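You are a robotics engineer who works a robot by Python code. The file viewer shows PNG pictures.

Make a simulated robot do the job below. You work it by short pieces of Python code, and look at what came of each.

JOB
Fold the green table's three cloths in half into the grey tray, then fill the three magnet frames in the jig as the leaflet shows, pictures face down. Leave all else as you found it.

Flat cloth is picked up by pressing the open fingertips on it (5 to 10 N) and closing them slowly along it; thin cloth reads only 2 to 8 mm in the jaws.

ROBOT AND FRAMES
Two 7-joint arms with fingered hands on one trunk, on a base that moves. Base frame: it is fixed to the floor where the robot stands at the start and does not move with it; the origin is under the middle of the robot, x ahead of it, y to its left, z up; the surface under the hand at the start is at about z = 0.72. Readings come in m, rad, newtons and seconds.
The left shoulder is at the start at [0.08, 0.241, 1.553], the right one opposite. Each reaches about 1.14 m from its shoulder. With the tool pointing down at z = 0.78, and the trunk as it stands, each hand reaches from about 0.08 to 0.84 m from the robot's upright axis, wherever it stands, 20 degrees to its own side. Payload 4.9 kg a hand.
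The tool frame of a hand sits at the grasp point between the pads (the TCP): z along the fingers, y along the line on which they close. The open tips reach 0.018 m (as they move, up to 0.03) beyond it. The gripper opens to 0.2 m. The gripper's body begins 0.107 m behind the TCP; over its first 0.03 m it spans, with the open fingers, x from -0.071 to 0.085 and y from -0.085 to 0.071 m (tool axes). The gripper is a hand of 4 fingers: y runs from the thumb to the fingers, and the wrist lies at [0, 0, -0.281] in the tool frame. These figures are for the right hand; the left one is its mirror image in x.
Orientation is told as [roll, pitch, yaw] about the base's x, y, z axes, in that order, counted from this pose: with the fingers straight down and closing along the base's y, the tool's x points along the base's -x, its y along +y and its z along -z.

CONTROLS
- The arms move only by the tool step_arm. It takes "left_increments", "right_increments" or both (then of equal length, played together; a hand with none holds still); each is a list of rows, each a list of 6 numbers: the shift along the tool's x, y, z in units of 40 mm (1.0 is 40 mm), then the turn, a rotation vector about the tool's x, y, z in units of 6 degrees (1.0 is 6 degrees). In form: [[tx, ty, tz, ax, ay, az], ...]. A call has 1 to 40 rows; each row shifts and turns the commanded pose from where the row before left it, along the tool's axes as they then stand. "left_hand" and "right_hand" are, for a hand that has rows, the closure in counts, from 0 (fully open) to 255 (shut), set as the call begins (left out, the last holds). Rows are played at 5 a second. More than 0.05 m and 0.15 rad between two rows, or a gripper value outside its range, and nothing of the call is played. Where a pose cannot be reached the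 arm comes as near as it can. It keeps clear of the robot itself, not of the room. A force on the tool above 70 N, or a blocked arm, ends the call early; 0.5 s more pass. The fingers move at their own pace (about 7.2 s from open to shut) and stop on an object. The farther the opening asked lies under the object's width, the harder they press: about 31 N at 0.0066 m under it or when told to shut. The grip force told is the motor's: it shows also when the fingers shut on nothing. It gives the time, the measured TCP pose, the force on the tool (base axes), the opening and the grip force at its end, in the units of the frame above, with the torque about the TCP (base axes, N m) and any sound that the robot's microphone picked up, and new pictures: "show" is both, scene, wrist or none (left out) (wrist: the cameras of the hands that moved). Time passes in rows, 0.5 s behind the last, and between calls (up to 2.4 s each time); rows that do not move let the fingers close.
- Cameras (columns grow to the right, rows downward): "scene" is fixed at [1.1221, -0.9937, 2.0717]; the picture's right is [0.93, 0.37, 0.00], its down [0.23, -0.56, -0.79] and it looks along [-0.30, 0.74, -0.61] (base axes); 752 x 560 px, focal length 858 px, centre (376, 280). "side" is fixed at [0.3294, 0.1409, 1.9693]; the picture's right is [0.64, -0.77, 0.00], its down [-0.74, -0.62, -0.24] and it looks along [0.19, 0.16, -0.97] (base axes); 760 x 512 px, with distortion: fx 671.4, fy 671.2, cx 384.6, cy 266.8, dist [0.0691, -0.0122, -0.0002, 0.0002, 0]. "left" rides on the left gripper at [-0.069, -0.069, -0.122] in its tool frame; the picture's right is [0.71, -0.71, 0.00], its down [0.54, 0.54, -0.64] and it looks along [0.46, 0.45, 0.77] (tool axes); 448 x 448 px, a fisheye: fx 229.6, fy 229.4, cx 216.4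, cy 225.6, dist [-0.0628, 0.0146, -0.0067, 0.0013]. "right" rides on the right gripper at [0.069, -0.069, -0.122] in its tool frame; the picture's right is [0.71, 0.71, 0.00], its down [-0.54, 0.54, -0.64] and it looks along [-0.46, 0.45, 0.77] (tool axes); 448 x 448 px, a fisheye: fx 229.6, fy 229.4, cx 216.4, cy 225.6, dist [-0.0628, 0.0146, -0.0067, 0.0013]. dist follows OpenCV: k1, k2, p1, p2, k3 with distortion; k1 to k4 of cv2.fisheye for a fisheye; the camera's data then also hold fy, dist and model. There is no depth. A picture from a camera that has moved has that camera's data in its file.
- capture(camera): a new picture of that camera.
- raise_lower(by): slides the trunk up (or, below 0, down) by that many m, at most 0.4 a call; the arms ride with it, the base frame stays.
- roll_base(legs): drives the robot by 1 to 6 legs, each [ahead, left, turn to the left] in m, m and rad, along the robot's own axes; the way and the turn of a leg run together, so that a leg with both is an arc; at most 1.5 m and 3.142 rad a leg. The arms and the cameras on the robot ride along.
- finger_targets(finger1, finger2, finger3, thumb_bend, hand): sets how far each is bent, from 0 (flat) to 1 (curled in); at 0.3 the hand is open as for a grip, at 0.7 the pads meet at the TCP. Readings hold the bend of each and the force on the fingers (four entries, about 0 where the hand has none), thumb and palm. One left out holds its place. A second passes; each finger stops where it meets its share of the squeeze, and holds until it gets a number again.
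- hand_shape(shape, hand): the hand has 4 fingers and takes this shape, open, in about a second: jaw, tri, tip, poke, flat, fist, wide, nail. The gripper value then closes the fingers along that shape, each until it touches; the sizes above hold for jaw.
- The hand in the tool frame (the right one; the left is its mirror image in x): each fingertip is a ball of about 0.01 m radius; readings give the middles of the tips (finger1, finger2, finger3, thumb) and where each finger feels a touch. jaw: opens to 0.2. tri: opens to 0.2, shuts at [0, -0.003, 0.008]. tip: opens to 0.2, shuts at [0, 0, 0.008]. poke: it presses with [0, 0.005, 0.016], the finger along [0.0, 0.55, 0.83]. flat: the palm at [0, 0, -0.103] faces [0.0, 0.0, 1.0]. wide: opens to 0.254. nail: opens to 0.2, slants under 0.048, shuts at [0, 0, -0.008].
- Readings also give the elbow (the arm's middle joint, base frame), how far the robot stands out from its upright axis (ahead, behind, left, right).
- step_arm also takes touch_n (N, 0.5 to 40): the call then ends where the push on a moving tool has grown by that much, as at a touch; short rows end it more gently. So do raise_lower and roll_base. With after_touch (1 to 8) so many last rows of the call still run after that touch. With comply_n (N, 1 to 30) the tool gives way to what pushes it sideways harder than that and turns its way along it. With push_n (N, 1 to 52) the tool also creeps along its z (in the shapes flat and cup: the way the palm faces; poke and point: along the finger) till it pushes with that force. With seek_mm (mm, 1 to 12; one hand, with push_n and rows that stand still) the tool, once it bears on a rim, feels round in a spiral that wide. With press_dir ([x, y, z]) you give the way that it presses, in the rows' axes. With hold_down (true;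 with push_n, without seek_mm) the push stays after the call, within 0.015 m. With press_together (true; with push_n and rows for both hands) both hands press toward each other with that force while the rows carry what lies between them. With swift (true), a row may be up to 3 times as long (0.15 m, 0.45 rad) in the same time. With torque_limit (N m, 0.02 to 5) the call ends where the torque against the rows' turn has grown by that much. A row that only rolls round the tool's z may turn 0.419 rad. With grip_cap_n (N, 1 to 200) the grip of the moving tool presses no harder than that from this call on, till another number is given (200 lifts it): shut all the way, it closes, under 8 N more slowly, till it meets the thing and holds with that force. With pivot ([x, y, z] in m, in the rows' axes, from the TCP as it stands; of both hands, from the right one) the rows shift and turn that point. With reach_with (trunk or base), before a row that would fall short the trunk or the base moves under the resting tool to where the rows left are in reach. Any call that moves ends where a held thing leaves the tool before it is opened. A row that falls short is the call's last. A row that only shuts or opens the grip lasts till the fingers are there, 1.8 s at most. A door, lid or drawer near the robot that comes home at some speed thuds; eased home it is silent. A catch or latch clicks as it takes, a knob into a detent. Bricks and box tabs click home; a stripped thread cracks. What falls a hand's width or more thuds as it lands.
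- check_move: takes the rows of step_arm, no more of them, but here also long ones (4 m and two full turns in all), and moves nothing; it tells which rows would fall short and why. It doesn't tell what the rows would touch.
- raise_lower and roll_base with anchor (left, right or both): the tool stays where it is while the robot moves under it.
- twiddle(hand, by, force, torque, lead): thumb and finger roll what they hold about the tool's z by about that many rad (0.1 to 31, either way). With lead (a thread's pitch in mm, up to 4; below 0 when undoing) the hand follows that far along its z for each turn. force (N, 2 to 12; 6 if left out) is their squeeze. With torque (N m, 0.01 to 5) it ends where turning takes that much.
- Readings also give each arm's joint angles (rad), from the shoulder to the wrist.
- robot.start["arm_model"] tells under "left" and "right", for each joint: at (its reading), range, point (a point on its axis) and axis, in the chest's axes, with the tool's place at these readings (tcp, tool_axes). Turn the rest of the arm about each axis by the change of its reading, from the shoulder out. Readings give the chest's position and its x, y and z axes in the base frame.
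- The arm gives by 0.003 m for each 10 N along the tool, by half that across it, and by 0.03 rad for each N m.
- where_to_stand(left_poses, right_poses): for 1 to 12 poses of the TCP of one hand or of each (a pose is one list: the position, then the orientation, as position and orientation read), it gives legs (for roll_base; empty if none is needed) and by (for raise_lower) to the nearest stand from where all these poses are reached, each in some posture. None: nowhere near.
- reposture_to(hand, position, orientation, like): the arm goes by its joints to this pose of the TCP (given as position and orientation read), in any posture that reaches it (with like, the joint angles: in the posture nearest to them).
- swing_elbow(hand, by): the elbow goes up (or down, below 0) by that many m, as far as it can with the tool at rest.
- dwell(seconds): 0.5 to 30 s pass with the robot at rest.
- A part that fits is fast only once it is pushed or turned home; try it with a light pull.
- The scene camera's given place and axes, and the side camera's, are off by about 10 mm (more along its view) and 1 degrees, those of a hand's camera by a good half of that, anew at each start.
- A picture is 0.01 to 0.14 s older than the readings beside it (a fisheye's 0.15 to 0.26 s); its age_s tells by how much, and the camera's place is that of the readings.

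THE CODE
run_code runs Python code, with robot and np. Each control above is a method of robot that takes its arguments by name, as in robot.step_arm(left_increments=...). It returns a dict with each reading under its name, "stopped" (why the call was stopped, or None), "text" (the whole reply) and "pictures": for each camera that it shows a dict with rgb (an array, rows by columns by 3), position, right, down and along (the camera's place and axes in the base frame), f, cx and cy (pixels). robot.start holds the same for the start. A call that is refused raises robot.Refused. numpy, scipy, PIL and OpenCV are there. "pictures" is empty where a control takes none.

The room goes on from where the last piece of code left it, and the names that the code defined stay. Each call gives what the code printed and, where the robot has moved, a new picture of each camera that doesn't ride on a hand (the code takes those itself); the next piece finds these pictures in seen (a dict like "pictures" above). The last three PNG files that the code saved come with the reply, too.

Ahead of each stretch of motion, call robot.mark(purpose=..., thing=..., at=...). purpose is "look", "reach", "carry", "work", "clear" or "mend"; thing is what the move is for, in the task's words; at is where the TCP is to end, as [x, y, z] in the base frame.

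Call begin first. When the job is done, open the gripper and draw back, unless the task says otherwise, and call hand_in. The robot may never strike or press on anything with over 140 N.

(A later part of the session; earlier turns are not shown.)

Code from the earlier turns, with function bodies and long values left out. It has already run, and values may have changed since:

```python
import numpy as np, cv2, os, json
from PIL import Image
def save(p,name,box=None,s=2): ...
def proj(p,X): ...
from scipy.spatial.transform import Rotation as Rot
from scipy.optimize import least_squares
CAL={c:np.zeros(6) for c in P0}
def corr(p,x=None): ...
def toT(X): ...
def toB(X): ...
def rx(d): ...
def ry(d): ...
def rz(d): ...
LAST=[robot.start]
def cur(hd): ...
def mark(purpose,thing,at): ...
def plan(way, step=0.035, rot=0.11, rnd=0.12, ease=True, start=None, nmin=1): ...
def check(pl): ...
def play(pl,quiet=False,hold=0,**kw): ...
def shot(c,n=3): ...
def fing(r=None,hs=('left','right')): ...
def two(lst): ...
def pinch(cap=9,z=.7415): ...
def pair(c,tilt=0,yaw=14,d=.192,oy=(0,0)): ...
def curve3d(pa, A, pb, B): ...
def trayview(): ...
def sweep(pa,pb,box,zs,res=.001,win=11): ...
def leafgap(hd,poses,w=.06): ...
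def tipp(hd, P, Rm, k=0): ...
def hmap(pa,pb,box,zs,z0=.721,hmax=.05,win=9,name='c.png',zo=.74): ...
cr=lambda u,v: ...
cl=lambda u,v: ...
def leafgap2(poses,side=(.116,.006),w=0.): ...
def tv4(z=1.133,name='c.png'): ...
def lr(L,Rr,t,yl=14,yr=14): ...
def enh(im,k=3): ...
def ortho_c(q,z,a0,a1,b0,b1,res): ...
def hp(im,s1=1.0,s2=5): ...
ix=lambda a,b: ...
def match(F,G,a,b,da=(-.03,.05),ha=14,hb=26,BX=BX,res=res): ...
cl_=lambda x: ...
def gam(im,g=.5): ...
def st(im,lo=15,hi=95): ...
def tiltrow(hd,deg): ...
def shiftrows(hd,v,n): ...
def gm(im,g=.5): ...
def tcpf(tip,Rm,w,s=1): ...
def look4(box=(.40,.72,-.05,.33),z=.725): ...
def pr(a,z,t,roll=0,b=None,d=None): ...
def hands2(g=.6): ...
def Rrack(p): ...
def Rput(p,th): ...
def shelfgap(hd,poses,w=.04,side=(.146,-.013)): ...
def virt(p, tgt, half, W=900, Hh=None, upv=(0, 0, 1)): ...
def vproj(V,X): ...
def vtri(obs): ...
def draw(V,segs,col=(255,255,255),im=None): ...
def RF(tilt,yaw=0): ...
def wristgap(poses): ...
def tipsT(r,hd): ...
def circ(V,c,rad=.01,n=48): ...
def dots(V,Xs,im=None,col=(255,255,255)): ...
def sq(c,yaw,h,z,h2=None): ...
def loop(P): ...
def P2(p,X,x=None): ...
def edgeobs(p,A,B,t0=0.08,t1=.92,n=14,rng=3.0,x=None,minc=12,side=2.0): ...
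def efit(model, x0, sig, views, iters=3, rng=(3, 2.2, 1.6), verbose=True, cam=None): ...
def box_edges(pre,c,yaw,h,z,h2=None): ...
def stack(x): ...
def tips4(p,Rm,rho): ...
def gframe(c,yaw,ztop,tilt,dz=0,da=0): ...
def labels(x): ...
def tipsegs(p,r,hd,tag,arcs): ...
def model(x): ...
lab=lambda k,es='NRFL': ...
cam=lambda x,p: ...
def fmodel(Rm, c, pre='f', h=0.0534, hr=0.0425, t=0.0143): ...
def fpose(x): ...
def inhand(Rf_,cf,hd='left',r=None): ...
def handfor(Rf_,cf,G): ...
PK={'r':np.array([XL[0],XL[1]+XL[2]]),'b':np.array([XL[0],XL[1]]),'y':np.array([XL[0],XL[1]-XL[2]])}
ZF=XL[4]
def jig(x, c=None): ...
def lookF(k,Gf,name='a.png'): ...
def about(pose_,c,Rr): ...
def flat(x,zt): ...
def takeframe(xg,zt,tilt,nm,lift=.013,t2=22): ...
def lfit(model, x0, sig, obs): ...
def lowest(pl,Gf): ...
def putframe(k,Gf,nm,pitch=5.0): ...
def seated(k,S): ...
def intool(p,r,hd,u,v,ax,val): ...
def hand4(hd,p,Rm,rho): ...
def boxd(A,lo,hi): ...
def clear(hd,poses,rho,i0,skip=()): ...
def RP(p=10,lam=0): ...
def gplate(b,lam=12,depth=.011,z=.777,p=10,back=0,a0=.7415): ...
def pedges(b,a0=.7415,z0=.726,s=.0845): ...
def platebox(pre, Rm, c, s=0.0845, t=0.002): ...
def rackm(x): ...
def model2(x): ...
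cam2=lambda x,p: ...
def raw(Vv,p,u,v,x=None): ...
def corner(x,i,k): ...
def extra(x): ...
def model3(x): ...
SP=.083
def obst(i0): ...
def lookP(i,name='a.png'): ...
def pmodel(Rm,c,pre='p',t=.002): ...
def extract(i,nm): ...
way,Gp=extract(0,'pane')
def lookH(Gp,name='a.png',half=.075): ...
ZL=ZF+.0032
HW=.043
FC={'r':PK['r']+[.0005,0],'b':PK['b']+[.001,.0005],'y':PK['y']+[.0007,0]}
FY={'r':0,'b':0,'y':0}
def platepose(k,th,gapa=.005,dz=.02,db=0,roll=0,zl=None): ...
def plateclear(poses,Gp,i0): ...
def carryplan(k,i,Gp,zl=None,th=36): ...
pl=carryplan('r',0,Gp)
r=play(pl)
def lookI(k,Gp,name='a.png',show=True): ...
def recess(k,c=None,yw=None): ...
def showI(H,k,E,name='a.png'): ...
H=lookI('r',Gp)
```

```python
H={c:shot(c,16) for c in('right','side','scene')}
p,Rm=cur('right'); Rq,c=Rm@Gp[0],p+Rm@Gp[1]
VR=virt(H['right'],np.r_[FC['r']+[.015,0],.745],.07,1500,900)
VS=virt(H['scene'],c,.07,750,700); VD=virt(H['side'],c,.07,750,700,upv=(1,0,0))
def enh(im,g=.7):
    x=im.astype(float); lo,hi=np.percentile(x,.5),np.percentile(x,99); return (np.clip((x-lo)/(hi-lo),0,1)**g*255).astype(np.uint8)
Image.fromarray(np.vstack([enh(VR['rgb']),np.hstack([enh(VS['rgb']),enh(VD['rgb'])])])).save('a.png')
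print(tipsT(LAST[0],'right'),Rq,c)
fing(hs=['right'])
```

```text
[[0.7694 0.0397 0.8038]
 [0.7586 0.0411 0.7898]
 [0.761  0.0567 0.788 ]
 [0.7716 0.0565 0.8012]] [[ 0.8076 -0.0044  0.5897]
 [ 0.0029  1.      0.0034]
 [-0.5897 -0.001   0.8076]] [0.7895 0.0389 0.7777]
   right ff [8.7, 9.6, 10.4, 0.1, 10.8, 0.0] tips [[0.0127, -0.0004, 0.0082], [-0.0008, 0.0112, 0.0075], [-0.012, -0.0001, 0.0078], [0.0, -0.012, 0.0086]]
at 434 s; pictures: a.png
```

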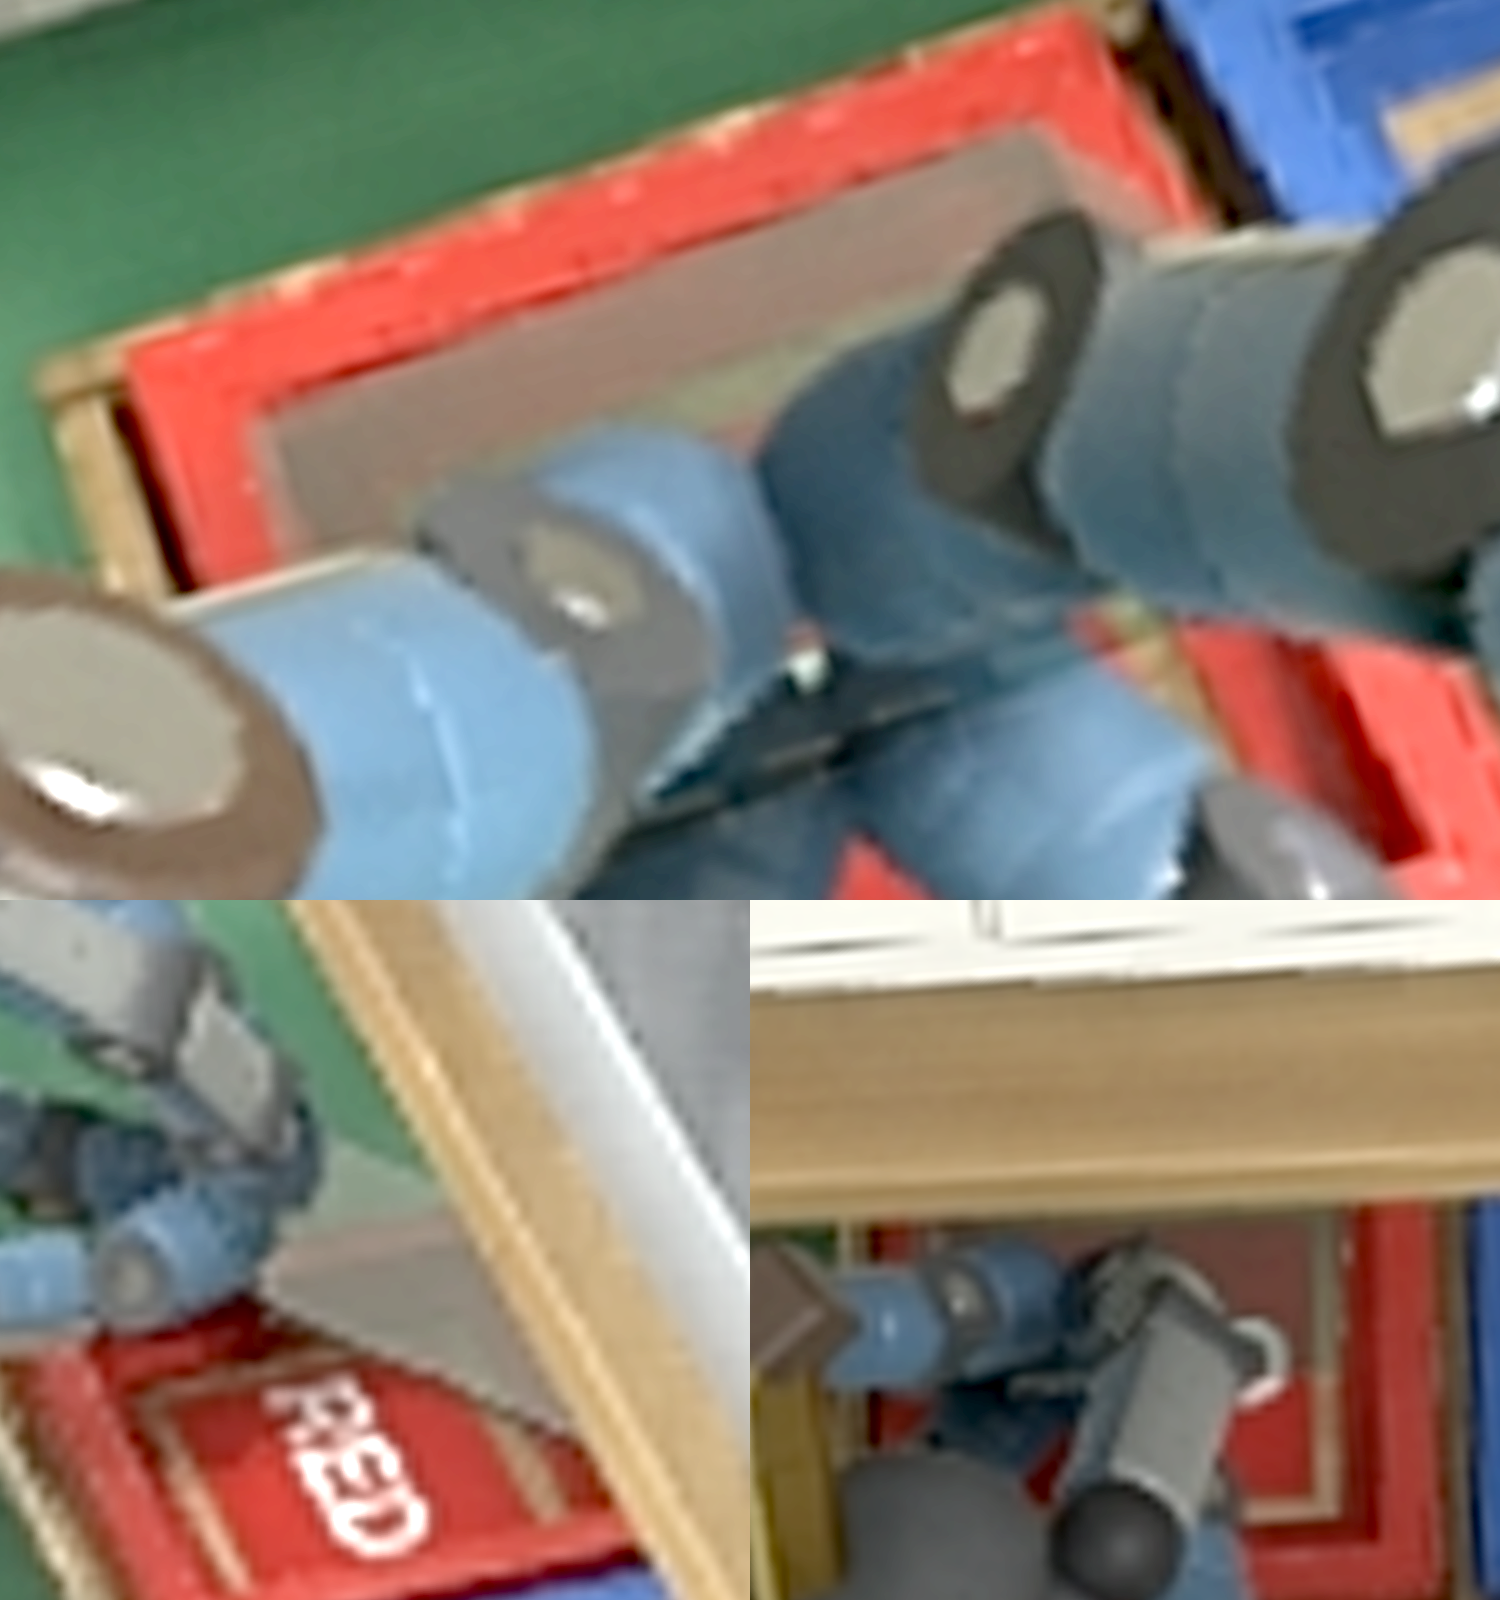

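```python
def pm6(x,R0=Rq,c0=c):
    Rr=R0@Rot.from_rotvec(np.radians(x[3:6])).as_matrix(); e=c0+R0@[-.031,0,0]   # turn about the pinch
    return Rr,e+R0@x[:3]+Rr@[.031,0,0]
obsP=[(VR,'ptF',270,420),(VR,'ptF',640,275),(VR,'ptF',1020,128),(VR,'ptL',250,435),(VR,'ptL',280,555),(VR,'ptR',1050,135),(VR,'ptR',1165,228),(VR,'pmN',660,812),(VR,'pmN',1060,650),
 (VS,'pbR',270,403),(VS,'pbR',570,535),(VS,'ptL',335,240),(VS,'ptL',415,272),(VD,'pmN',550,478),(VD,'pmR',590,470),(VD,'pmR',605,340)]
x=lfit(lambda x:pmodel(*pm6(x)),[0]*6,[.003,.003,.002,5,8,5],obsP); print(x.round(4))
x2=lfit(lambda x:pmodel(*pm6(x)),[0]*6,[.003,.003,.002,5,8,5],obsP[:9]); print(x2.round(4))
for xx in(x,x2):
    M=pmodel(*pm6(xx)); print(np.array(M['pbF']).round(4))
def fm(x):
    M=recess('r',FC['r']+x[:2],x[2]); return {k:(a+[0,0,x[3]],b+[0,0,x[3]]) for k,(a,b) in M.items()}
obsF=[(VR,'ftF',300,292),(VR,'ftF',900,77),(VR,'ftL',135,380),(VR,'ftL',195,580),(VR,'ftR',1100,30),(VR,'ftR',1200,210),(VR,'ftR',1470,690),(VR,'fsF',300,385),(VR,'fsF',600,275),(VR,'fsR',1340,680),(VR,'fsR',1425,850),(VR,'fsN',1400,865)]
xf=lfit(fm,[0]*4,[.003,.003,2,.002],obsF); print(xf.round(4))
print(toT(np.array(corr(H['right'])['position'])))
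M=pmodel(*pm6(x)); E=[M['pt'+e] for e in 'NRFL']; F=fm(xf); EF=[F[q+e] for q in('fs','ft') for e in 'NRFL']
ims=[draw(v,EF,im=draw(v,E,im=enh(v['rgb'])),col=(0,255,255)) for v in(VR,VS,VD)]
Image.fromarray(np.vstack([ims[0],np.hstack(ims[1:])])).save('a.png')
```

```text
res [ -5.   2.   8. -17.  -8.  -5. -28.  -1.   2. -18. -26.   3.  10.   1.   7.  12.]
[-0.0017  0.0012 -0.001   0.3972  4.1524  0.1489]
res [-2.  1.  2. -0. -2.  1. -5. -2.  2.]
[ 0.0062  0.0029 -0.0069 -1.3953  2.5022 -2.2106]
[[ 0.8173 -0.0011  0.7482]
 [ 0.8171  0.0819  0.7487]]
[[ 0.8209 -0.0024  0.7426]
 [ 0.8219  0.0806  0.7389]]
res [-9. -5. -2.  6.  6.  3.  0.  1.  3.  2. -5. -8.]
[ 0.0011 -0.0013 -0.6695 -0.0067]
[0.7131 0.0753 0.948 ]
at 434 s; pictures: a.png
```

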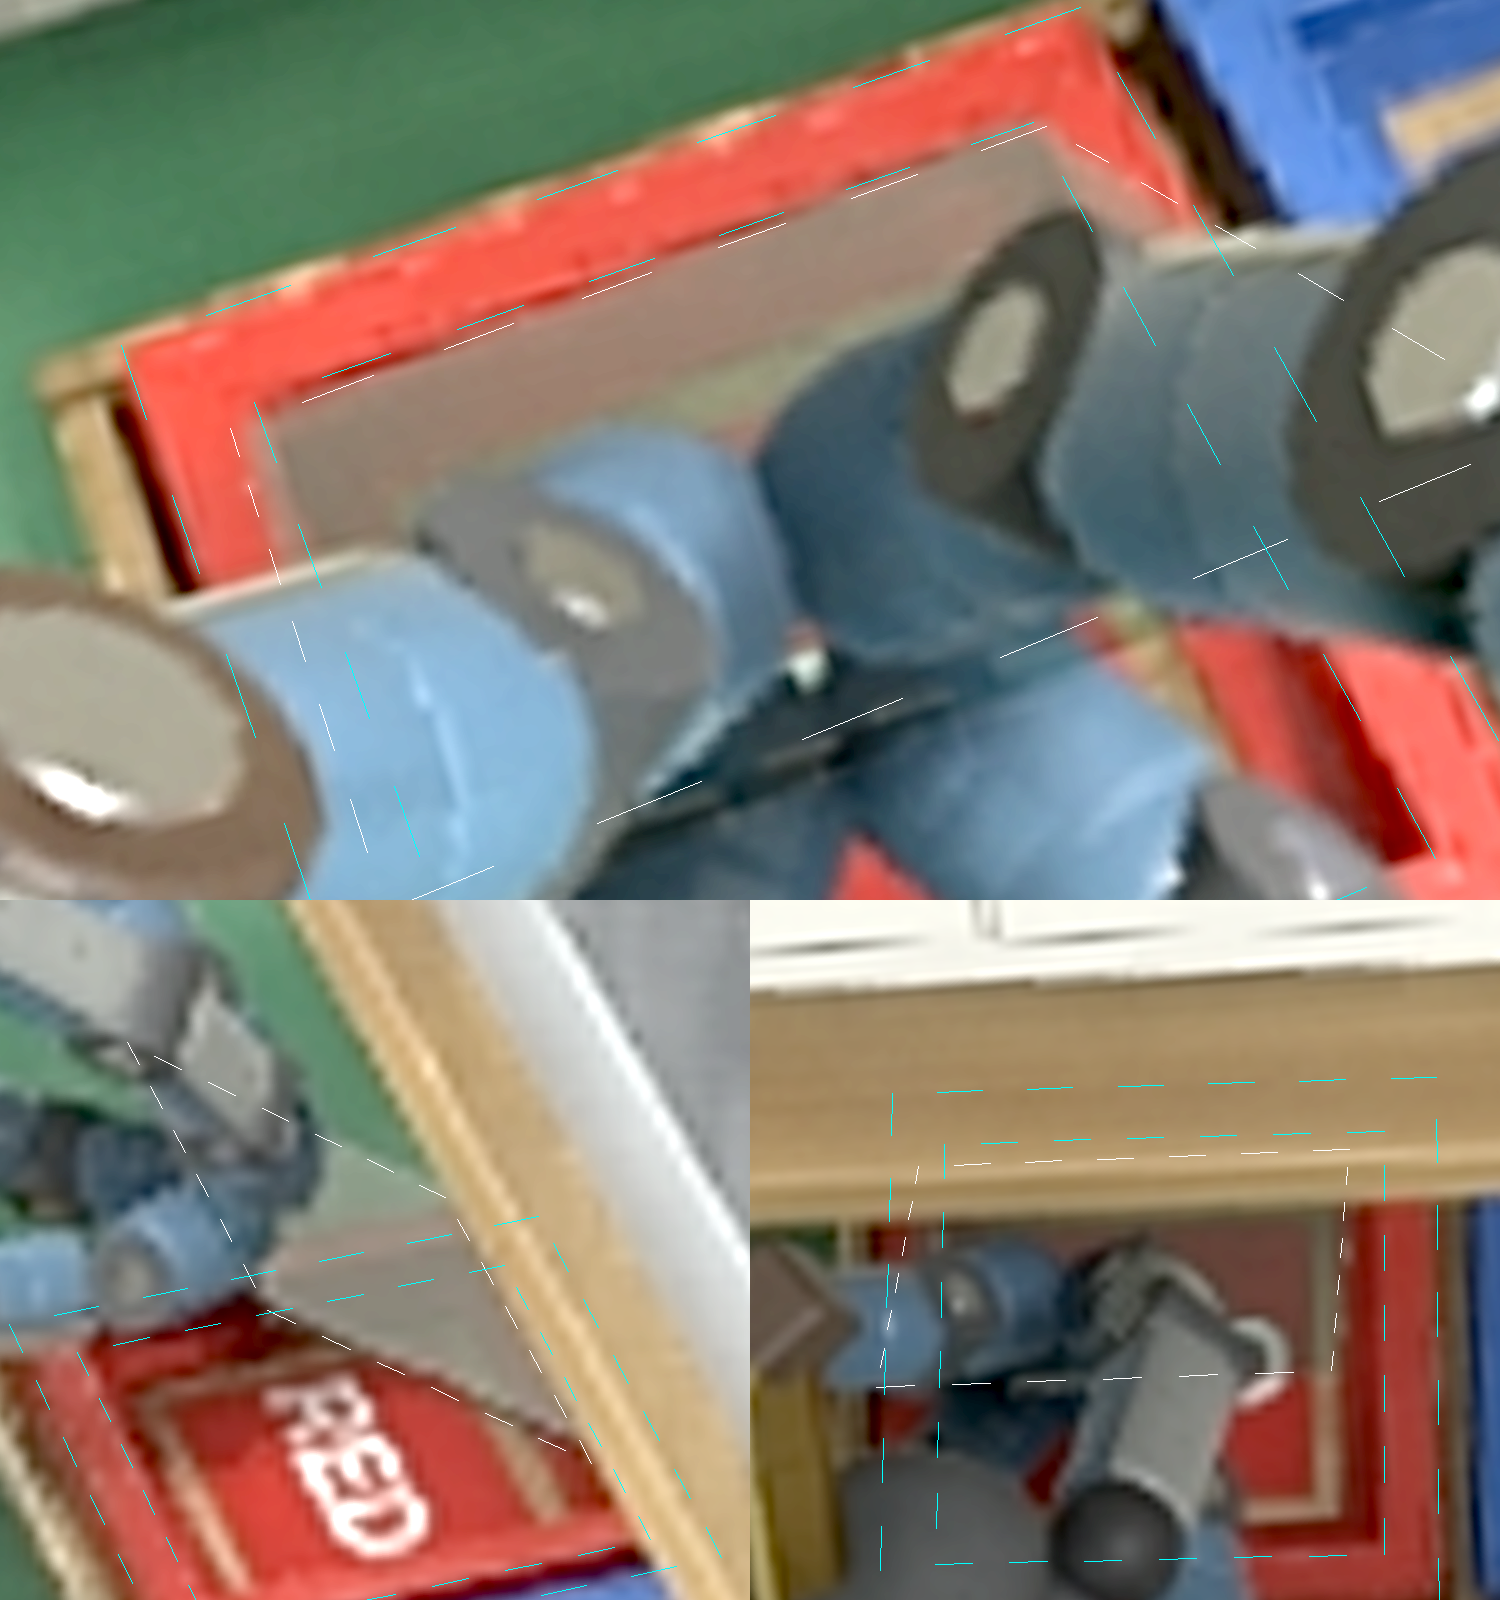

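```python
print(CAL)
print({k:v for k,v in H['right'].items() if k!='rgb'})
VW=virt(H['right'],np.r_[.785,-.06,.74],.2,1800,1100,upv=(1,0,0))
EF=[]
for k in 'rby':
    F=recess(k); EF+=[F[q+e] for q in('fs','ft','fw') for e in 'NRFL']
Image.fromarray(draw(VW,EF,im=enh(VW['rgb']),col=(0,255,255))).save('a.png')
Image.fromarray(enh(VW['rgb'])).save('b.png')
```

```text
{'scene': array([-0.0015,  0.0054, -0.0035, -0.0033, -0.0026,  0.0018]), 'side': array([ 0.0037, -0.0027, -0.0021, -0.0077, -0.0033,  0.0041]), 'left': array([ 0.0067,  0.0032,  0.0049, -0.0097, -0.0005, -0.0097]), 'right': array([-0.0037,  0.0052, -0.0007, -0.0083,  0.0142,  0.0008])}
{'position': array([0.5243, 0.4954, 0.949 ]), 'right': array([ 0.4948, -0.863 ,  0.1018]), 'down': array([-0.8287, -0.5039, -0.2436]), 'along': array([ 0.2615,  0.0362, -0.9646]), 'f': 229.6, 'cx': 216.4, 'cy': 225.6, 'fy': 229.4, 'dist': array([-0.0628,  0.0146, -0.0067,  0.0013]), 'model': 'fisheye', 'age_s': 0.208, 'name': 'right'}
at 434 s; pictures: a.png, b.png
```

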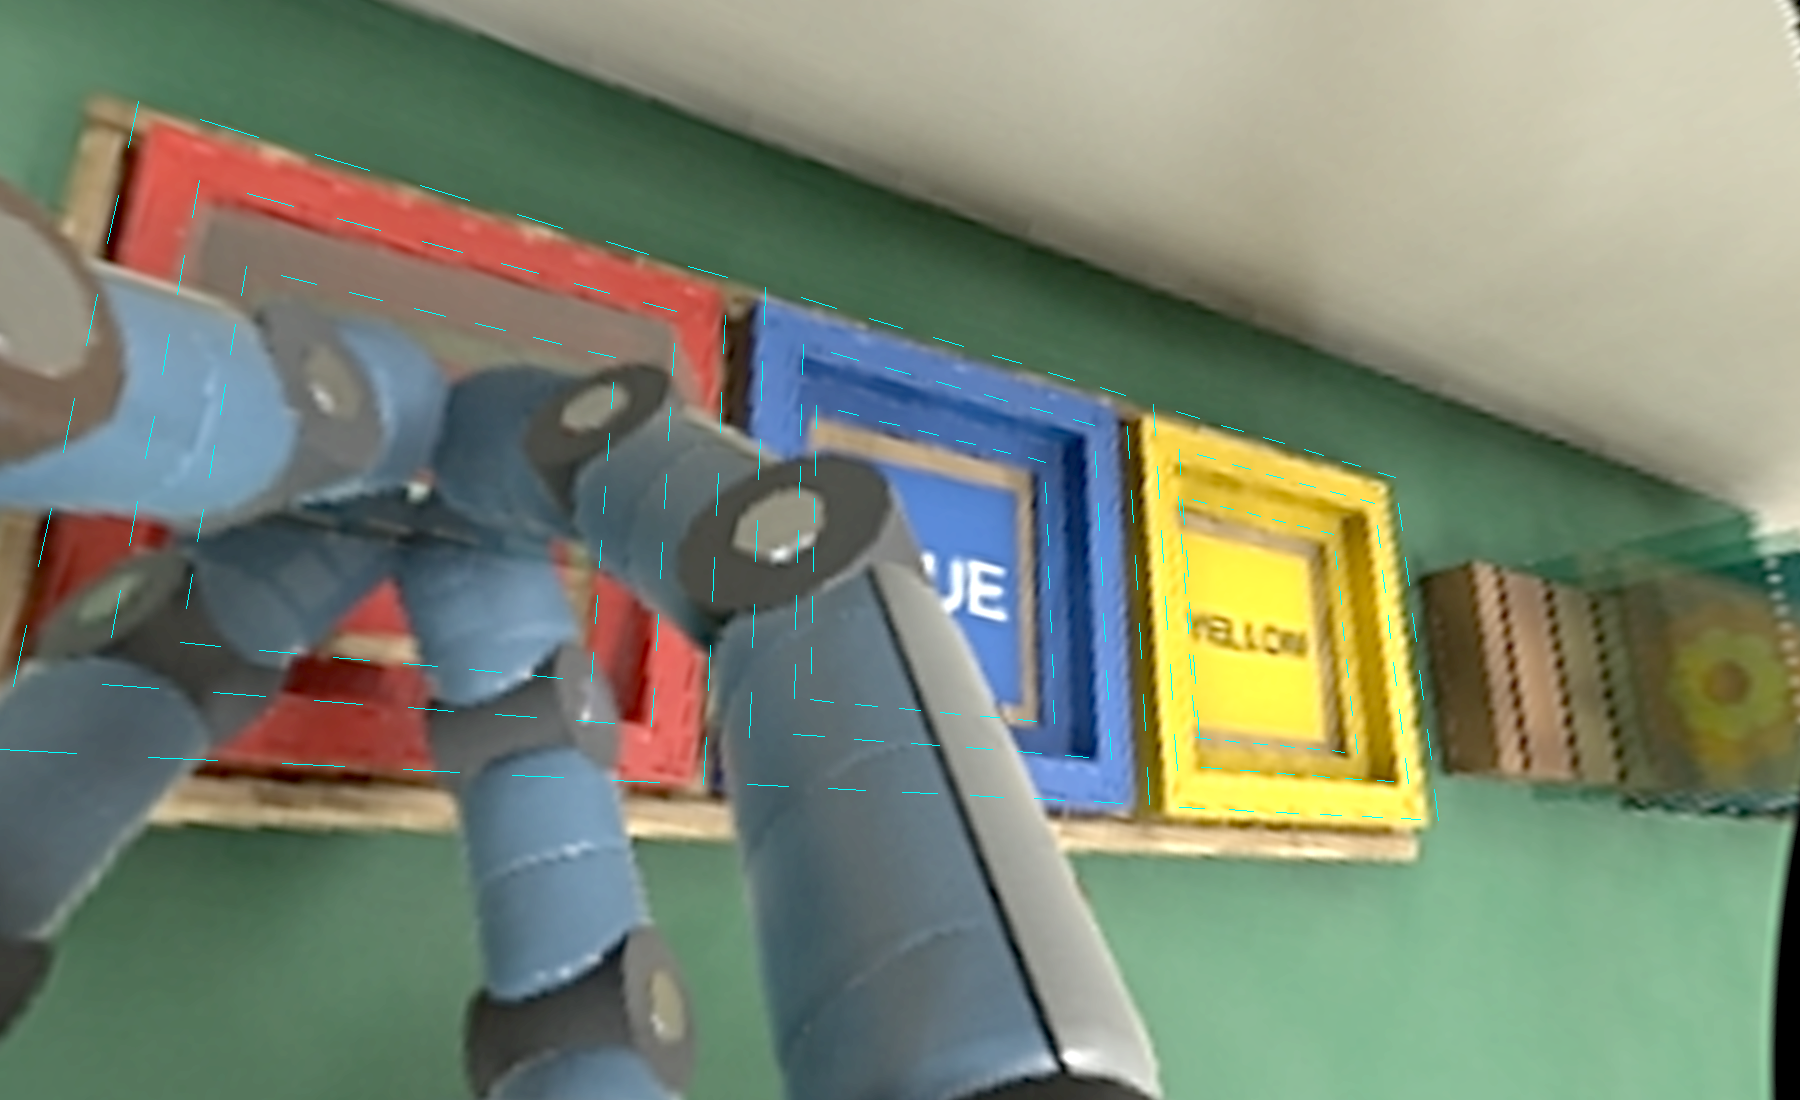

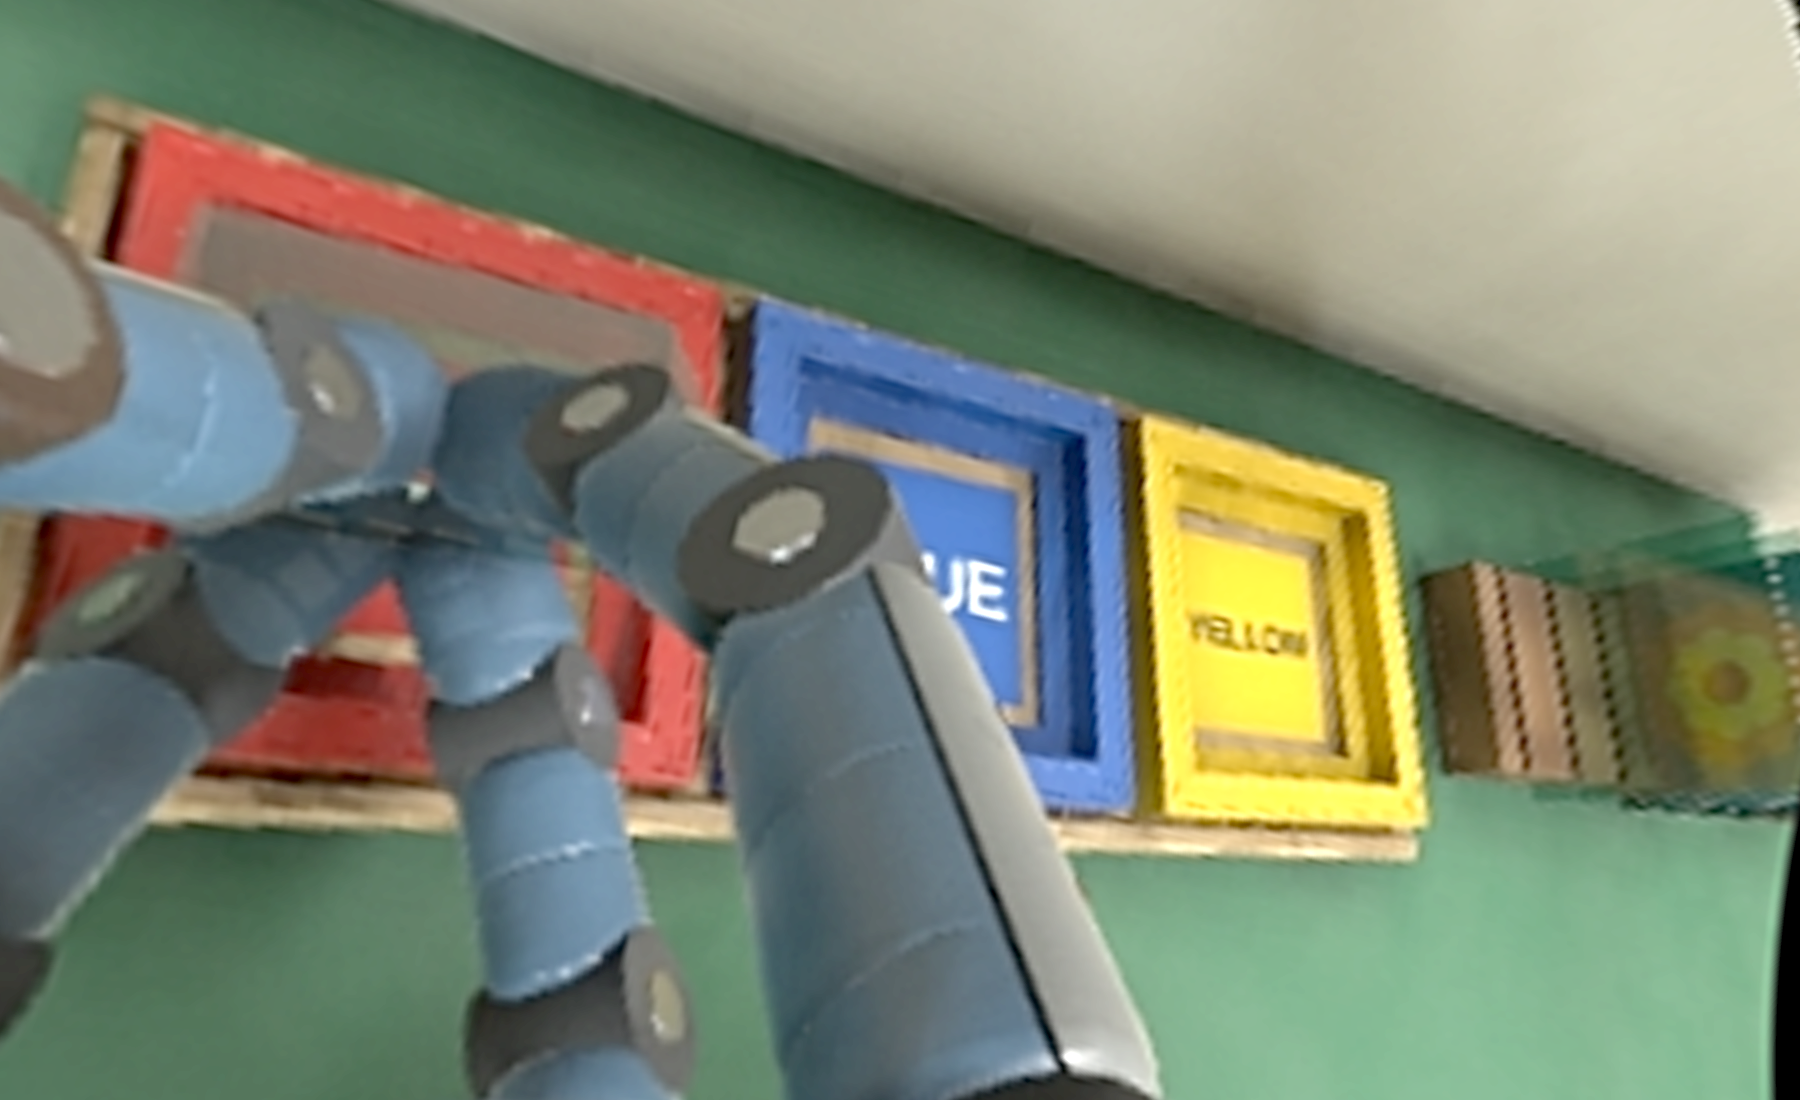

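```python
def v2raw(V,p,uv):
    q=corr(p); uv=np.atleast_2d(np.array(uv,float)); X=V['position']+((uv[:,:1]-V['cx'])*V['right']+(uv[:,1:]-V['cy'])*V['down'])/V['f']+V['along']
    return proj(q,X)
CN={'NL':(-1,1),'NR':(-1,-1),'FR':(1,-1),'FL':(1,1)}
pts=[('r','o','FL',153,122),('r','o','FR',722,290),('r','o','NR',697,790),('r','s','NR',643,722),
('b','o','FL',757,300),('b','o','FR',1113,405),('b','o','NR',1130,810),('b','s','FL',800,358),('b','s','FR',1085,437),('b','s','NR',1097,760),('b','w','FR',1033,470),('b','w','NR',1037,727),
('y','o','FL',1143,418),('y','o','FR',1388,483),('y','o','NR',1428,825),('y','o','NL',1166,817),('y','s','FL',1175,465),('y','s','FR',1365,516),('y','s','NR',1398,782),('y','s','NL',1195,773),('y','w','FR',1325,542),('y','w','NR',1343,757)]
raw=v2raw(VW,H['right'],[q[3:] for q in pts])
CAL0=CAL['right'].copy()
def res(x):
    q=corr(H['right'],x[:6]); X=[]
    for k,t,cn,_,_ in pts:
        j='rby'.index(k); h,z={'o':(.0534+x[15],ZF+.0143),'s':(HW+x[16],ZF+.0128+x[18]),'w':(.034+x[17],ZL+x[19])}[t]
        X.append(np.r_[FC[k]+x[6+2*j:8+2*j]+(rz(x[12+j])@np.r_[np.array(CN[cn])*h,0])[:2],z])
    return np.r_[(proj(q,toB(np.array(X)))-raw).ravel()/.5,(x[:6]-CAL0)/([.005]*3+[.01]*3),x[6:12]/.001,x[12:15]/1,x[15:20]/[.0005,.001,.001,.001,.002]]
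s=least_squares(res,np.r_[CAL0,np.zeros(14)],x_scale=[.001]*12+[1]*3+[.001]*5); print(s.x.round(4)); print((s.fun[:2*len(pts)]*.5).round(1))
print(np.sqrt(np.diag(np.linalg.inv(s.jac.T@s.jac))).round(4))
CALn=s.x[:6].copy()
print(toT(corr(H['right'],CALn)['position']))
```

```text
[-0.0028  0.0022 -0.0073 -0.0155  0.0087 -0.0036  0.0002 -0.0004  0.      0.0007 -0.0003 -0.0003 -0.0495 -0.1572  0.6867  0.     -0.001  -0.0003  0.0011
 -0.0002]
[-0.3  0.1  0.4  0.1 -0.3 -0.4  0.1  0.3 -0.1 -0.2  0.3 -0.   0.4 -0.2  0.1  0.1 -0.4 -0.  -0.4  0.   0.1  0.3  0.3 -0.  -0.1 -0.1 -0.3  0.4 -0.2  0.1  0.3
 -0.2 -0.1 -0.  -0.  -0.6 -0.   0.5  0.1 -0.2 -0.3  0.2  0.3  0.1]
[0.0013 0.0015 0.0015 0.0053 0.0038 0.0046 0.0008 0.0008 0.0006 0.0006 0.0008 0.0008 0.3395 0.3751 0.3632 0.0003 0.0003 0.0004 0.0005 0.0007]
[0.7144 0.075  0.9552]
at 434 s; pictures: none, as the robot has not moved
```

```python
rawP=v2raw(VR,H['right'],[o[2:] for o in obsP[:9]]); rawF=v2raw(VR,H['right'],[o[2:] for o in obsF])
CAL['right_old']=CAL0; CAL['right']=CALn
VR2=virt(H['right'],np.r_[FC['r']+[.015,0],.745],.07,1500,900)
def raw2v(V,p,uv):
    q=corr(p); out=[]
    for u in np.atleast_2d(uv):
        s_=least_squares(lambda w:v2raw(V,p,w)[0]-u,[V['cx'],V['cy']]); out.append(s_.x)
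    return np.array(out)
uP=raw2v(VR2,H['right'],rawP); uF=raw2v(VR2,H['right'],rawF)
obsP2=[(VR2,o[1],*u) for o,u in zip(obsP,uP)]+obsP[9:]; obsF2=[(VR2,o[1],*u) for o,u in zip(obsF,uF)]
x=lfit(lambda x:pmodel(*pm6(x)),[0]*6,[.003,.003,.002,5,8,5],obsP2); print(x.round(4))
x2=lfit(lambda x:pmodel(*pm6(x)),[0]*6,[.003,.003,.002,5,8,5],obsP2[:9]); print(x2.round(4))
def pms(x):
    global SP
    s0=SP; SP=x[6]; M=pmodel(*pm6(x)); SP=s0; return M
x3=lfit(pms,[0]*6+[.083],[.003,.003,.001,5,8,5,.002],obsP2); print(x3.round(4))
for M in(pmodel(*pm6(x)),pmodel(*pm6(x2)),pms(x3)): print(np.array(M['pbF']).round(4))
xf=lfit(fm,[0]*4,[.003,.003,2,.002],obsF2); print(xf.round(4))
M=pms(x3); E=[M['pt'+e] for e in 'NRFL']; F=fm(xf); EF=[F[q+e] for q in('fs','ft') for e in 'NRFL']
ims=[draw(v,EF,im=draw(v,E,im=enh(v['rgb'])),col=(0,255,255)) for v in(VR2,VS,VD)]
Image.fromarray(np.vstack([ims[0],np.hstack(ims[1:])])).save('a.png')
```

```text
res [ -4.   1.   3.  -5.   3.   2. -13.  -5.   1. -11. -13.  -3.   1.  14.  10.  15.]
[ 0.0008  0.0015 -0.0002 -0.2109  3.1339  0.1214]
res [-2.  1.  1.  1. -2.  2. -3. -2.  2.]
[ 0.0033  0.0037 -0.002  -1.4929  2.7074 -1.9324]
res [ -3.   1.   3.  -4.   4.   3. -13.  -5.   1. -11. -12.  -4.   1.  14.  10.  16.]
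[ 0.0007  0.0015 -0.0002 -0.1948  3.0965  0.1874  0.0828]
[[ 0.8209 -0.0008  0.7487]
 [ 0.8202  0.0822  0.7485]]
[[ 0.8216 -0.0012  0.748 ]
 [ 0.8221  0.0817  0.7445]]
[[ 0.8208 -0.0007  0.7489]
 [ 0.8201  0.0822  0.7487]]
res [-8. -7. -1.  7.  5.  3.  1.  2.  3.  2. -4. -7.]
[ 0.0011 -0.0003 -0.3246 -0.0009]
at 434 s; pictures: a.png
```

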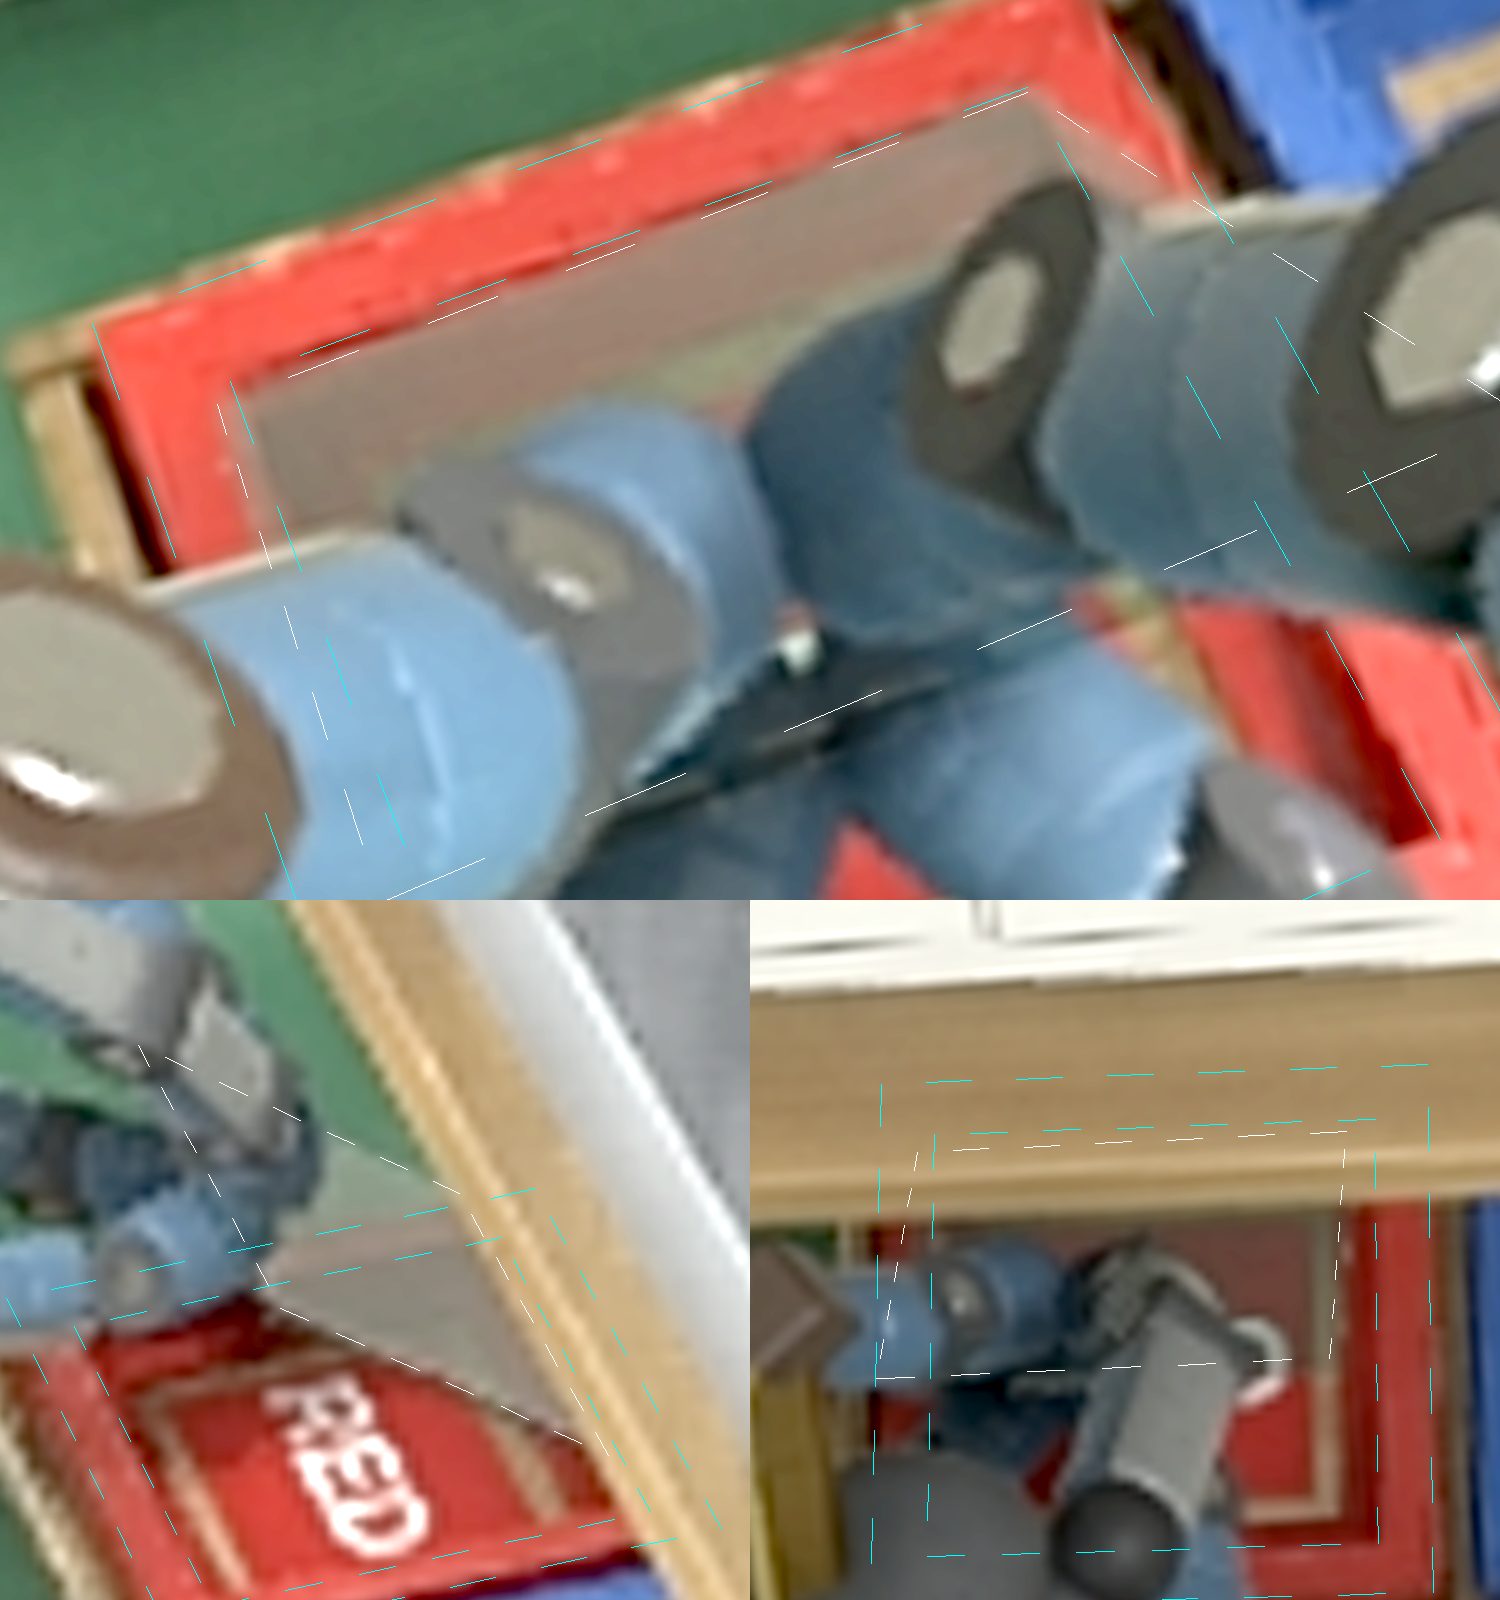

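```python
FC['r']=np.array([.7856,.0379]); FC['b']=np.array([.7855,-.0771]); FC['y']=np.array([.7849,-.195]); FY['y']=.6
xm=(x+x2)/2; R1,c1=pm6(xm); Gp=inhand(R1,c1,'right'); print(Gp, np.array(pmodel(R1,c1)['pbF']))
R2,c2=platepose('r',37,gapa=.006,dz=.0105); hp=handfor(R2,c2,Gp); print(hp[0], np.degrees(Rot.from_matrix(hp[1]@cur('right')[1].T).as_rotvec()))
print(clear('right',[hp],.012,1))
pl=plan({'right':[hp]},step=.003,rot=.02)
mark('carry','pane into the red frame',hp[0]); play(pl); fing(hs=['right'])
def lookR(k,Gp,name='a.png',over=True):
    P=shot('right',12); p,Rm=cur('right'); M=pmodel(Rm@Gp[0],p+Rm@Gp[1]); E=[M['pt'+e] for e in 'NRFL']; F=recess(k); EF=[F[q+e] for q in('fs','ft') for e in 'NRFL']+[F['flF']]
    V=virt(P,np.r_[FC[k]+[.022,0],.742],.066,1500,760,upv=(1,0,0)); im=enh(V['rgb'])
    Image.fromarray(np.vstack([im,draw(V,EF,im=draw(V,E,im=im),col=(0,255,255))])).save(name); return P,V
P,V=lookR('r',Gp)
```

```text
(array([[-0.1473, -0.7089,  0.6898],
       [-0.0754, -0.6873, -0.7224],
       [ 0.9862, -0.1584,  0.0478]]), array([-0.0008,  0.003 ,  0.0411])) [[ 0.8212 -0.001   0.7483]
 [ 0.8211  0.082   0.7465]]
[0.7582 0.0459 0.7911] [ 1.2873 -2.0509 -0.0285]
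{'frames': 0.0206}
t 435.8 stopped: None
  right p [0.7578 0.046  0.7902] z [ 0.813 -0.161 -0.559] y [-0.498 -0.688 -0.527] F [-0.4  2.3  0.3] w 0.0058 g 9.0 elb [ 0.46 -0.25  1.18] q [-0.26  1.39 -2.14  1.21  0.58 -1.35 -1.88]
  >> right joints allow a turn about the tool's z of: [5.585, -1.222]
   right ff [8.7, 9.5, 10.4, 0.1, 10.8, 0.0] tips [[0.0127, -0.0004, 0.0082], [-0.0008, 0.0112, 0.0075], [-0.012, -0.0001, 0.0078], [0.0, -0.012, 0.0086]]
at 436 s; pictures: scene, side, a.png
```

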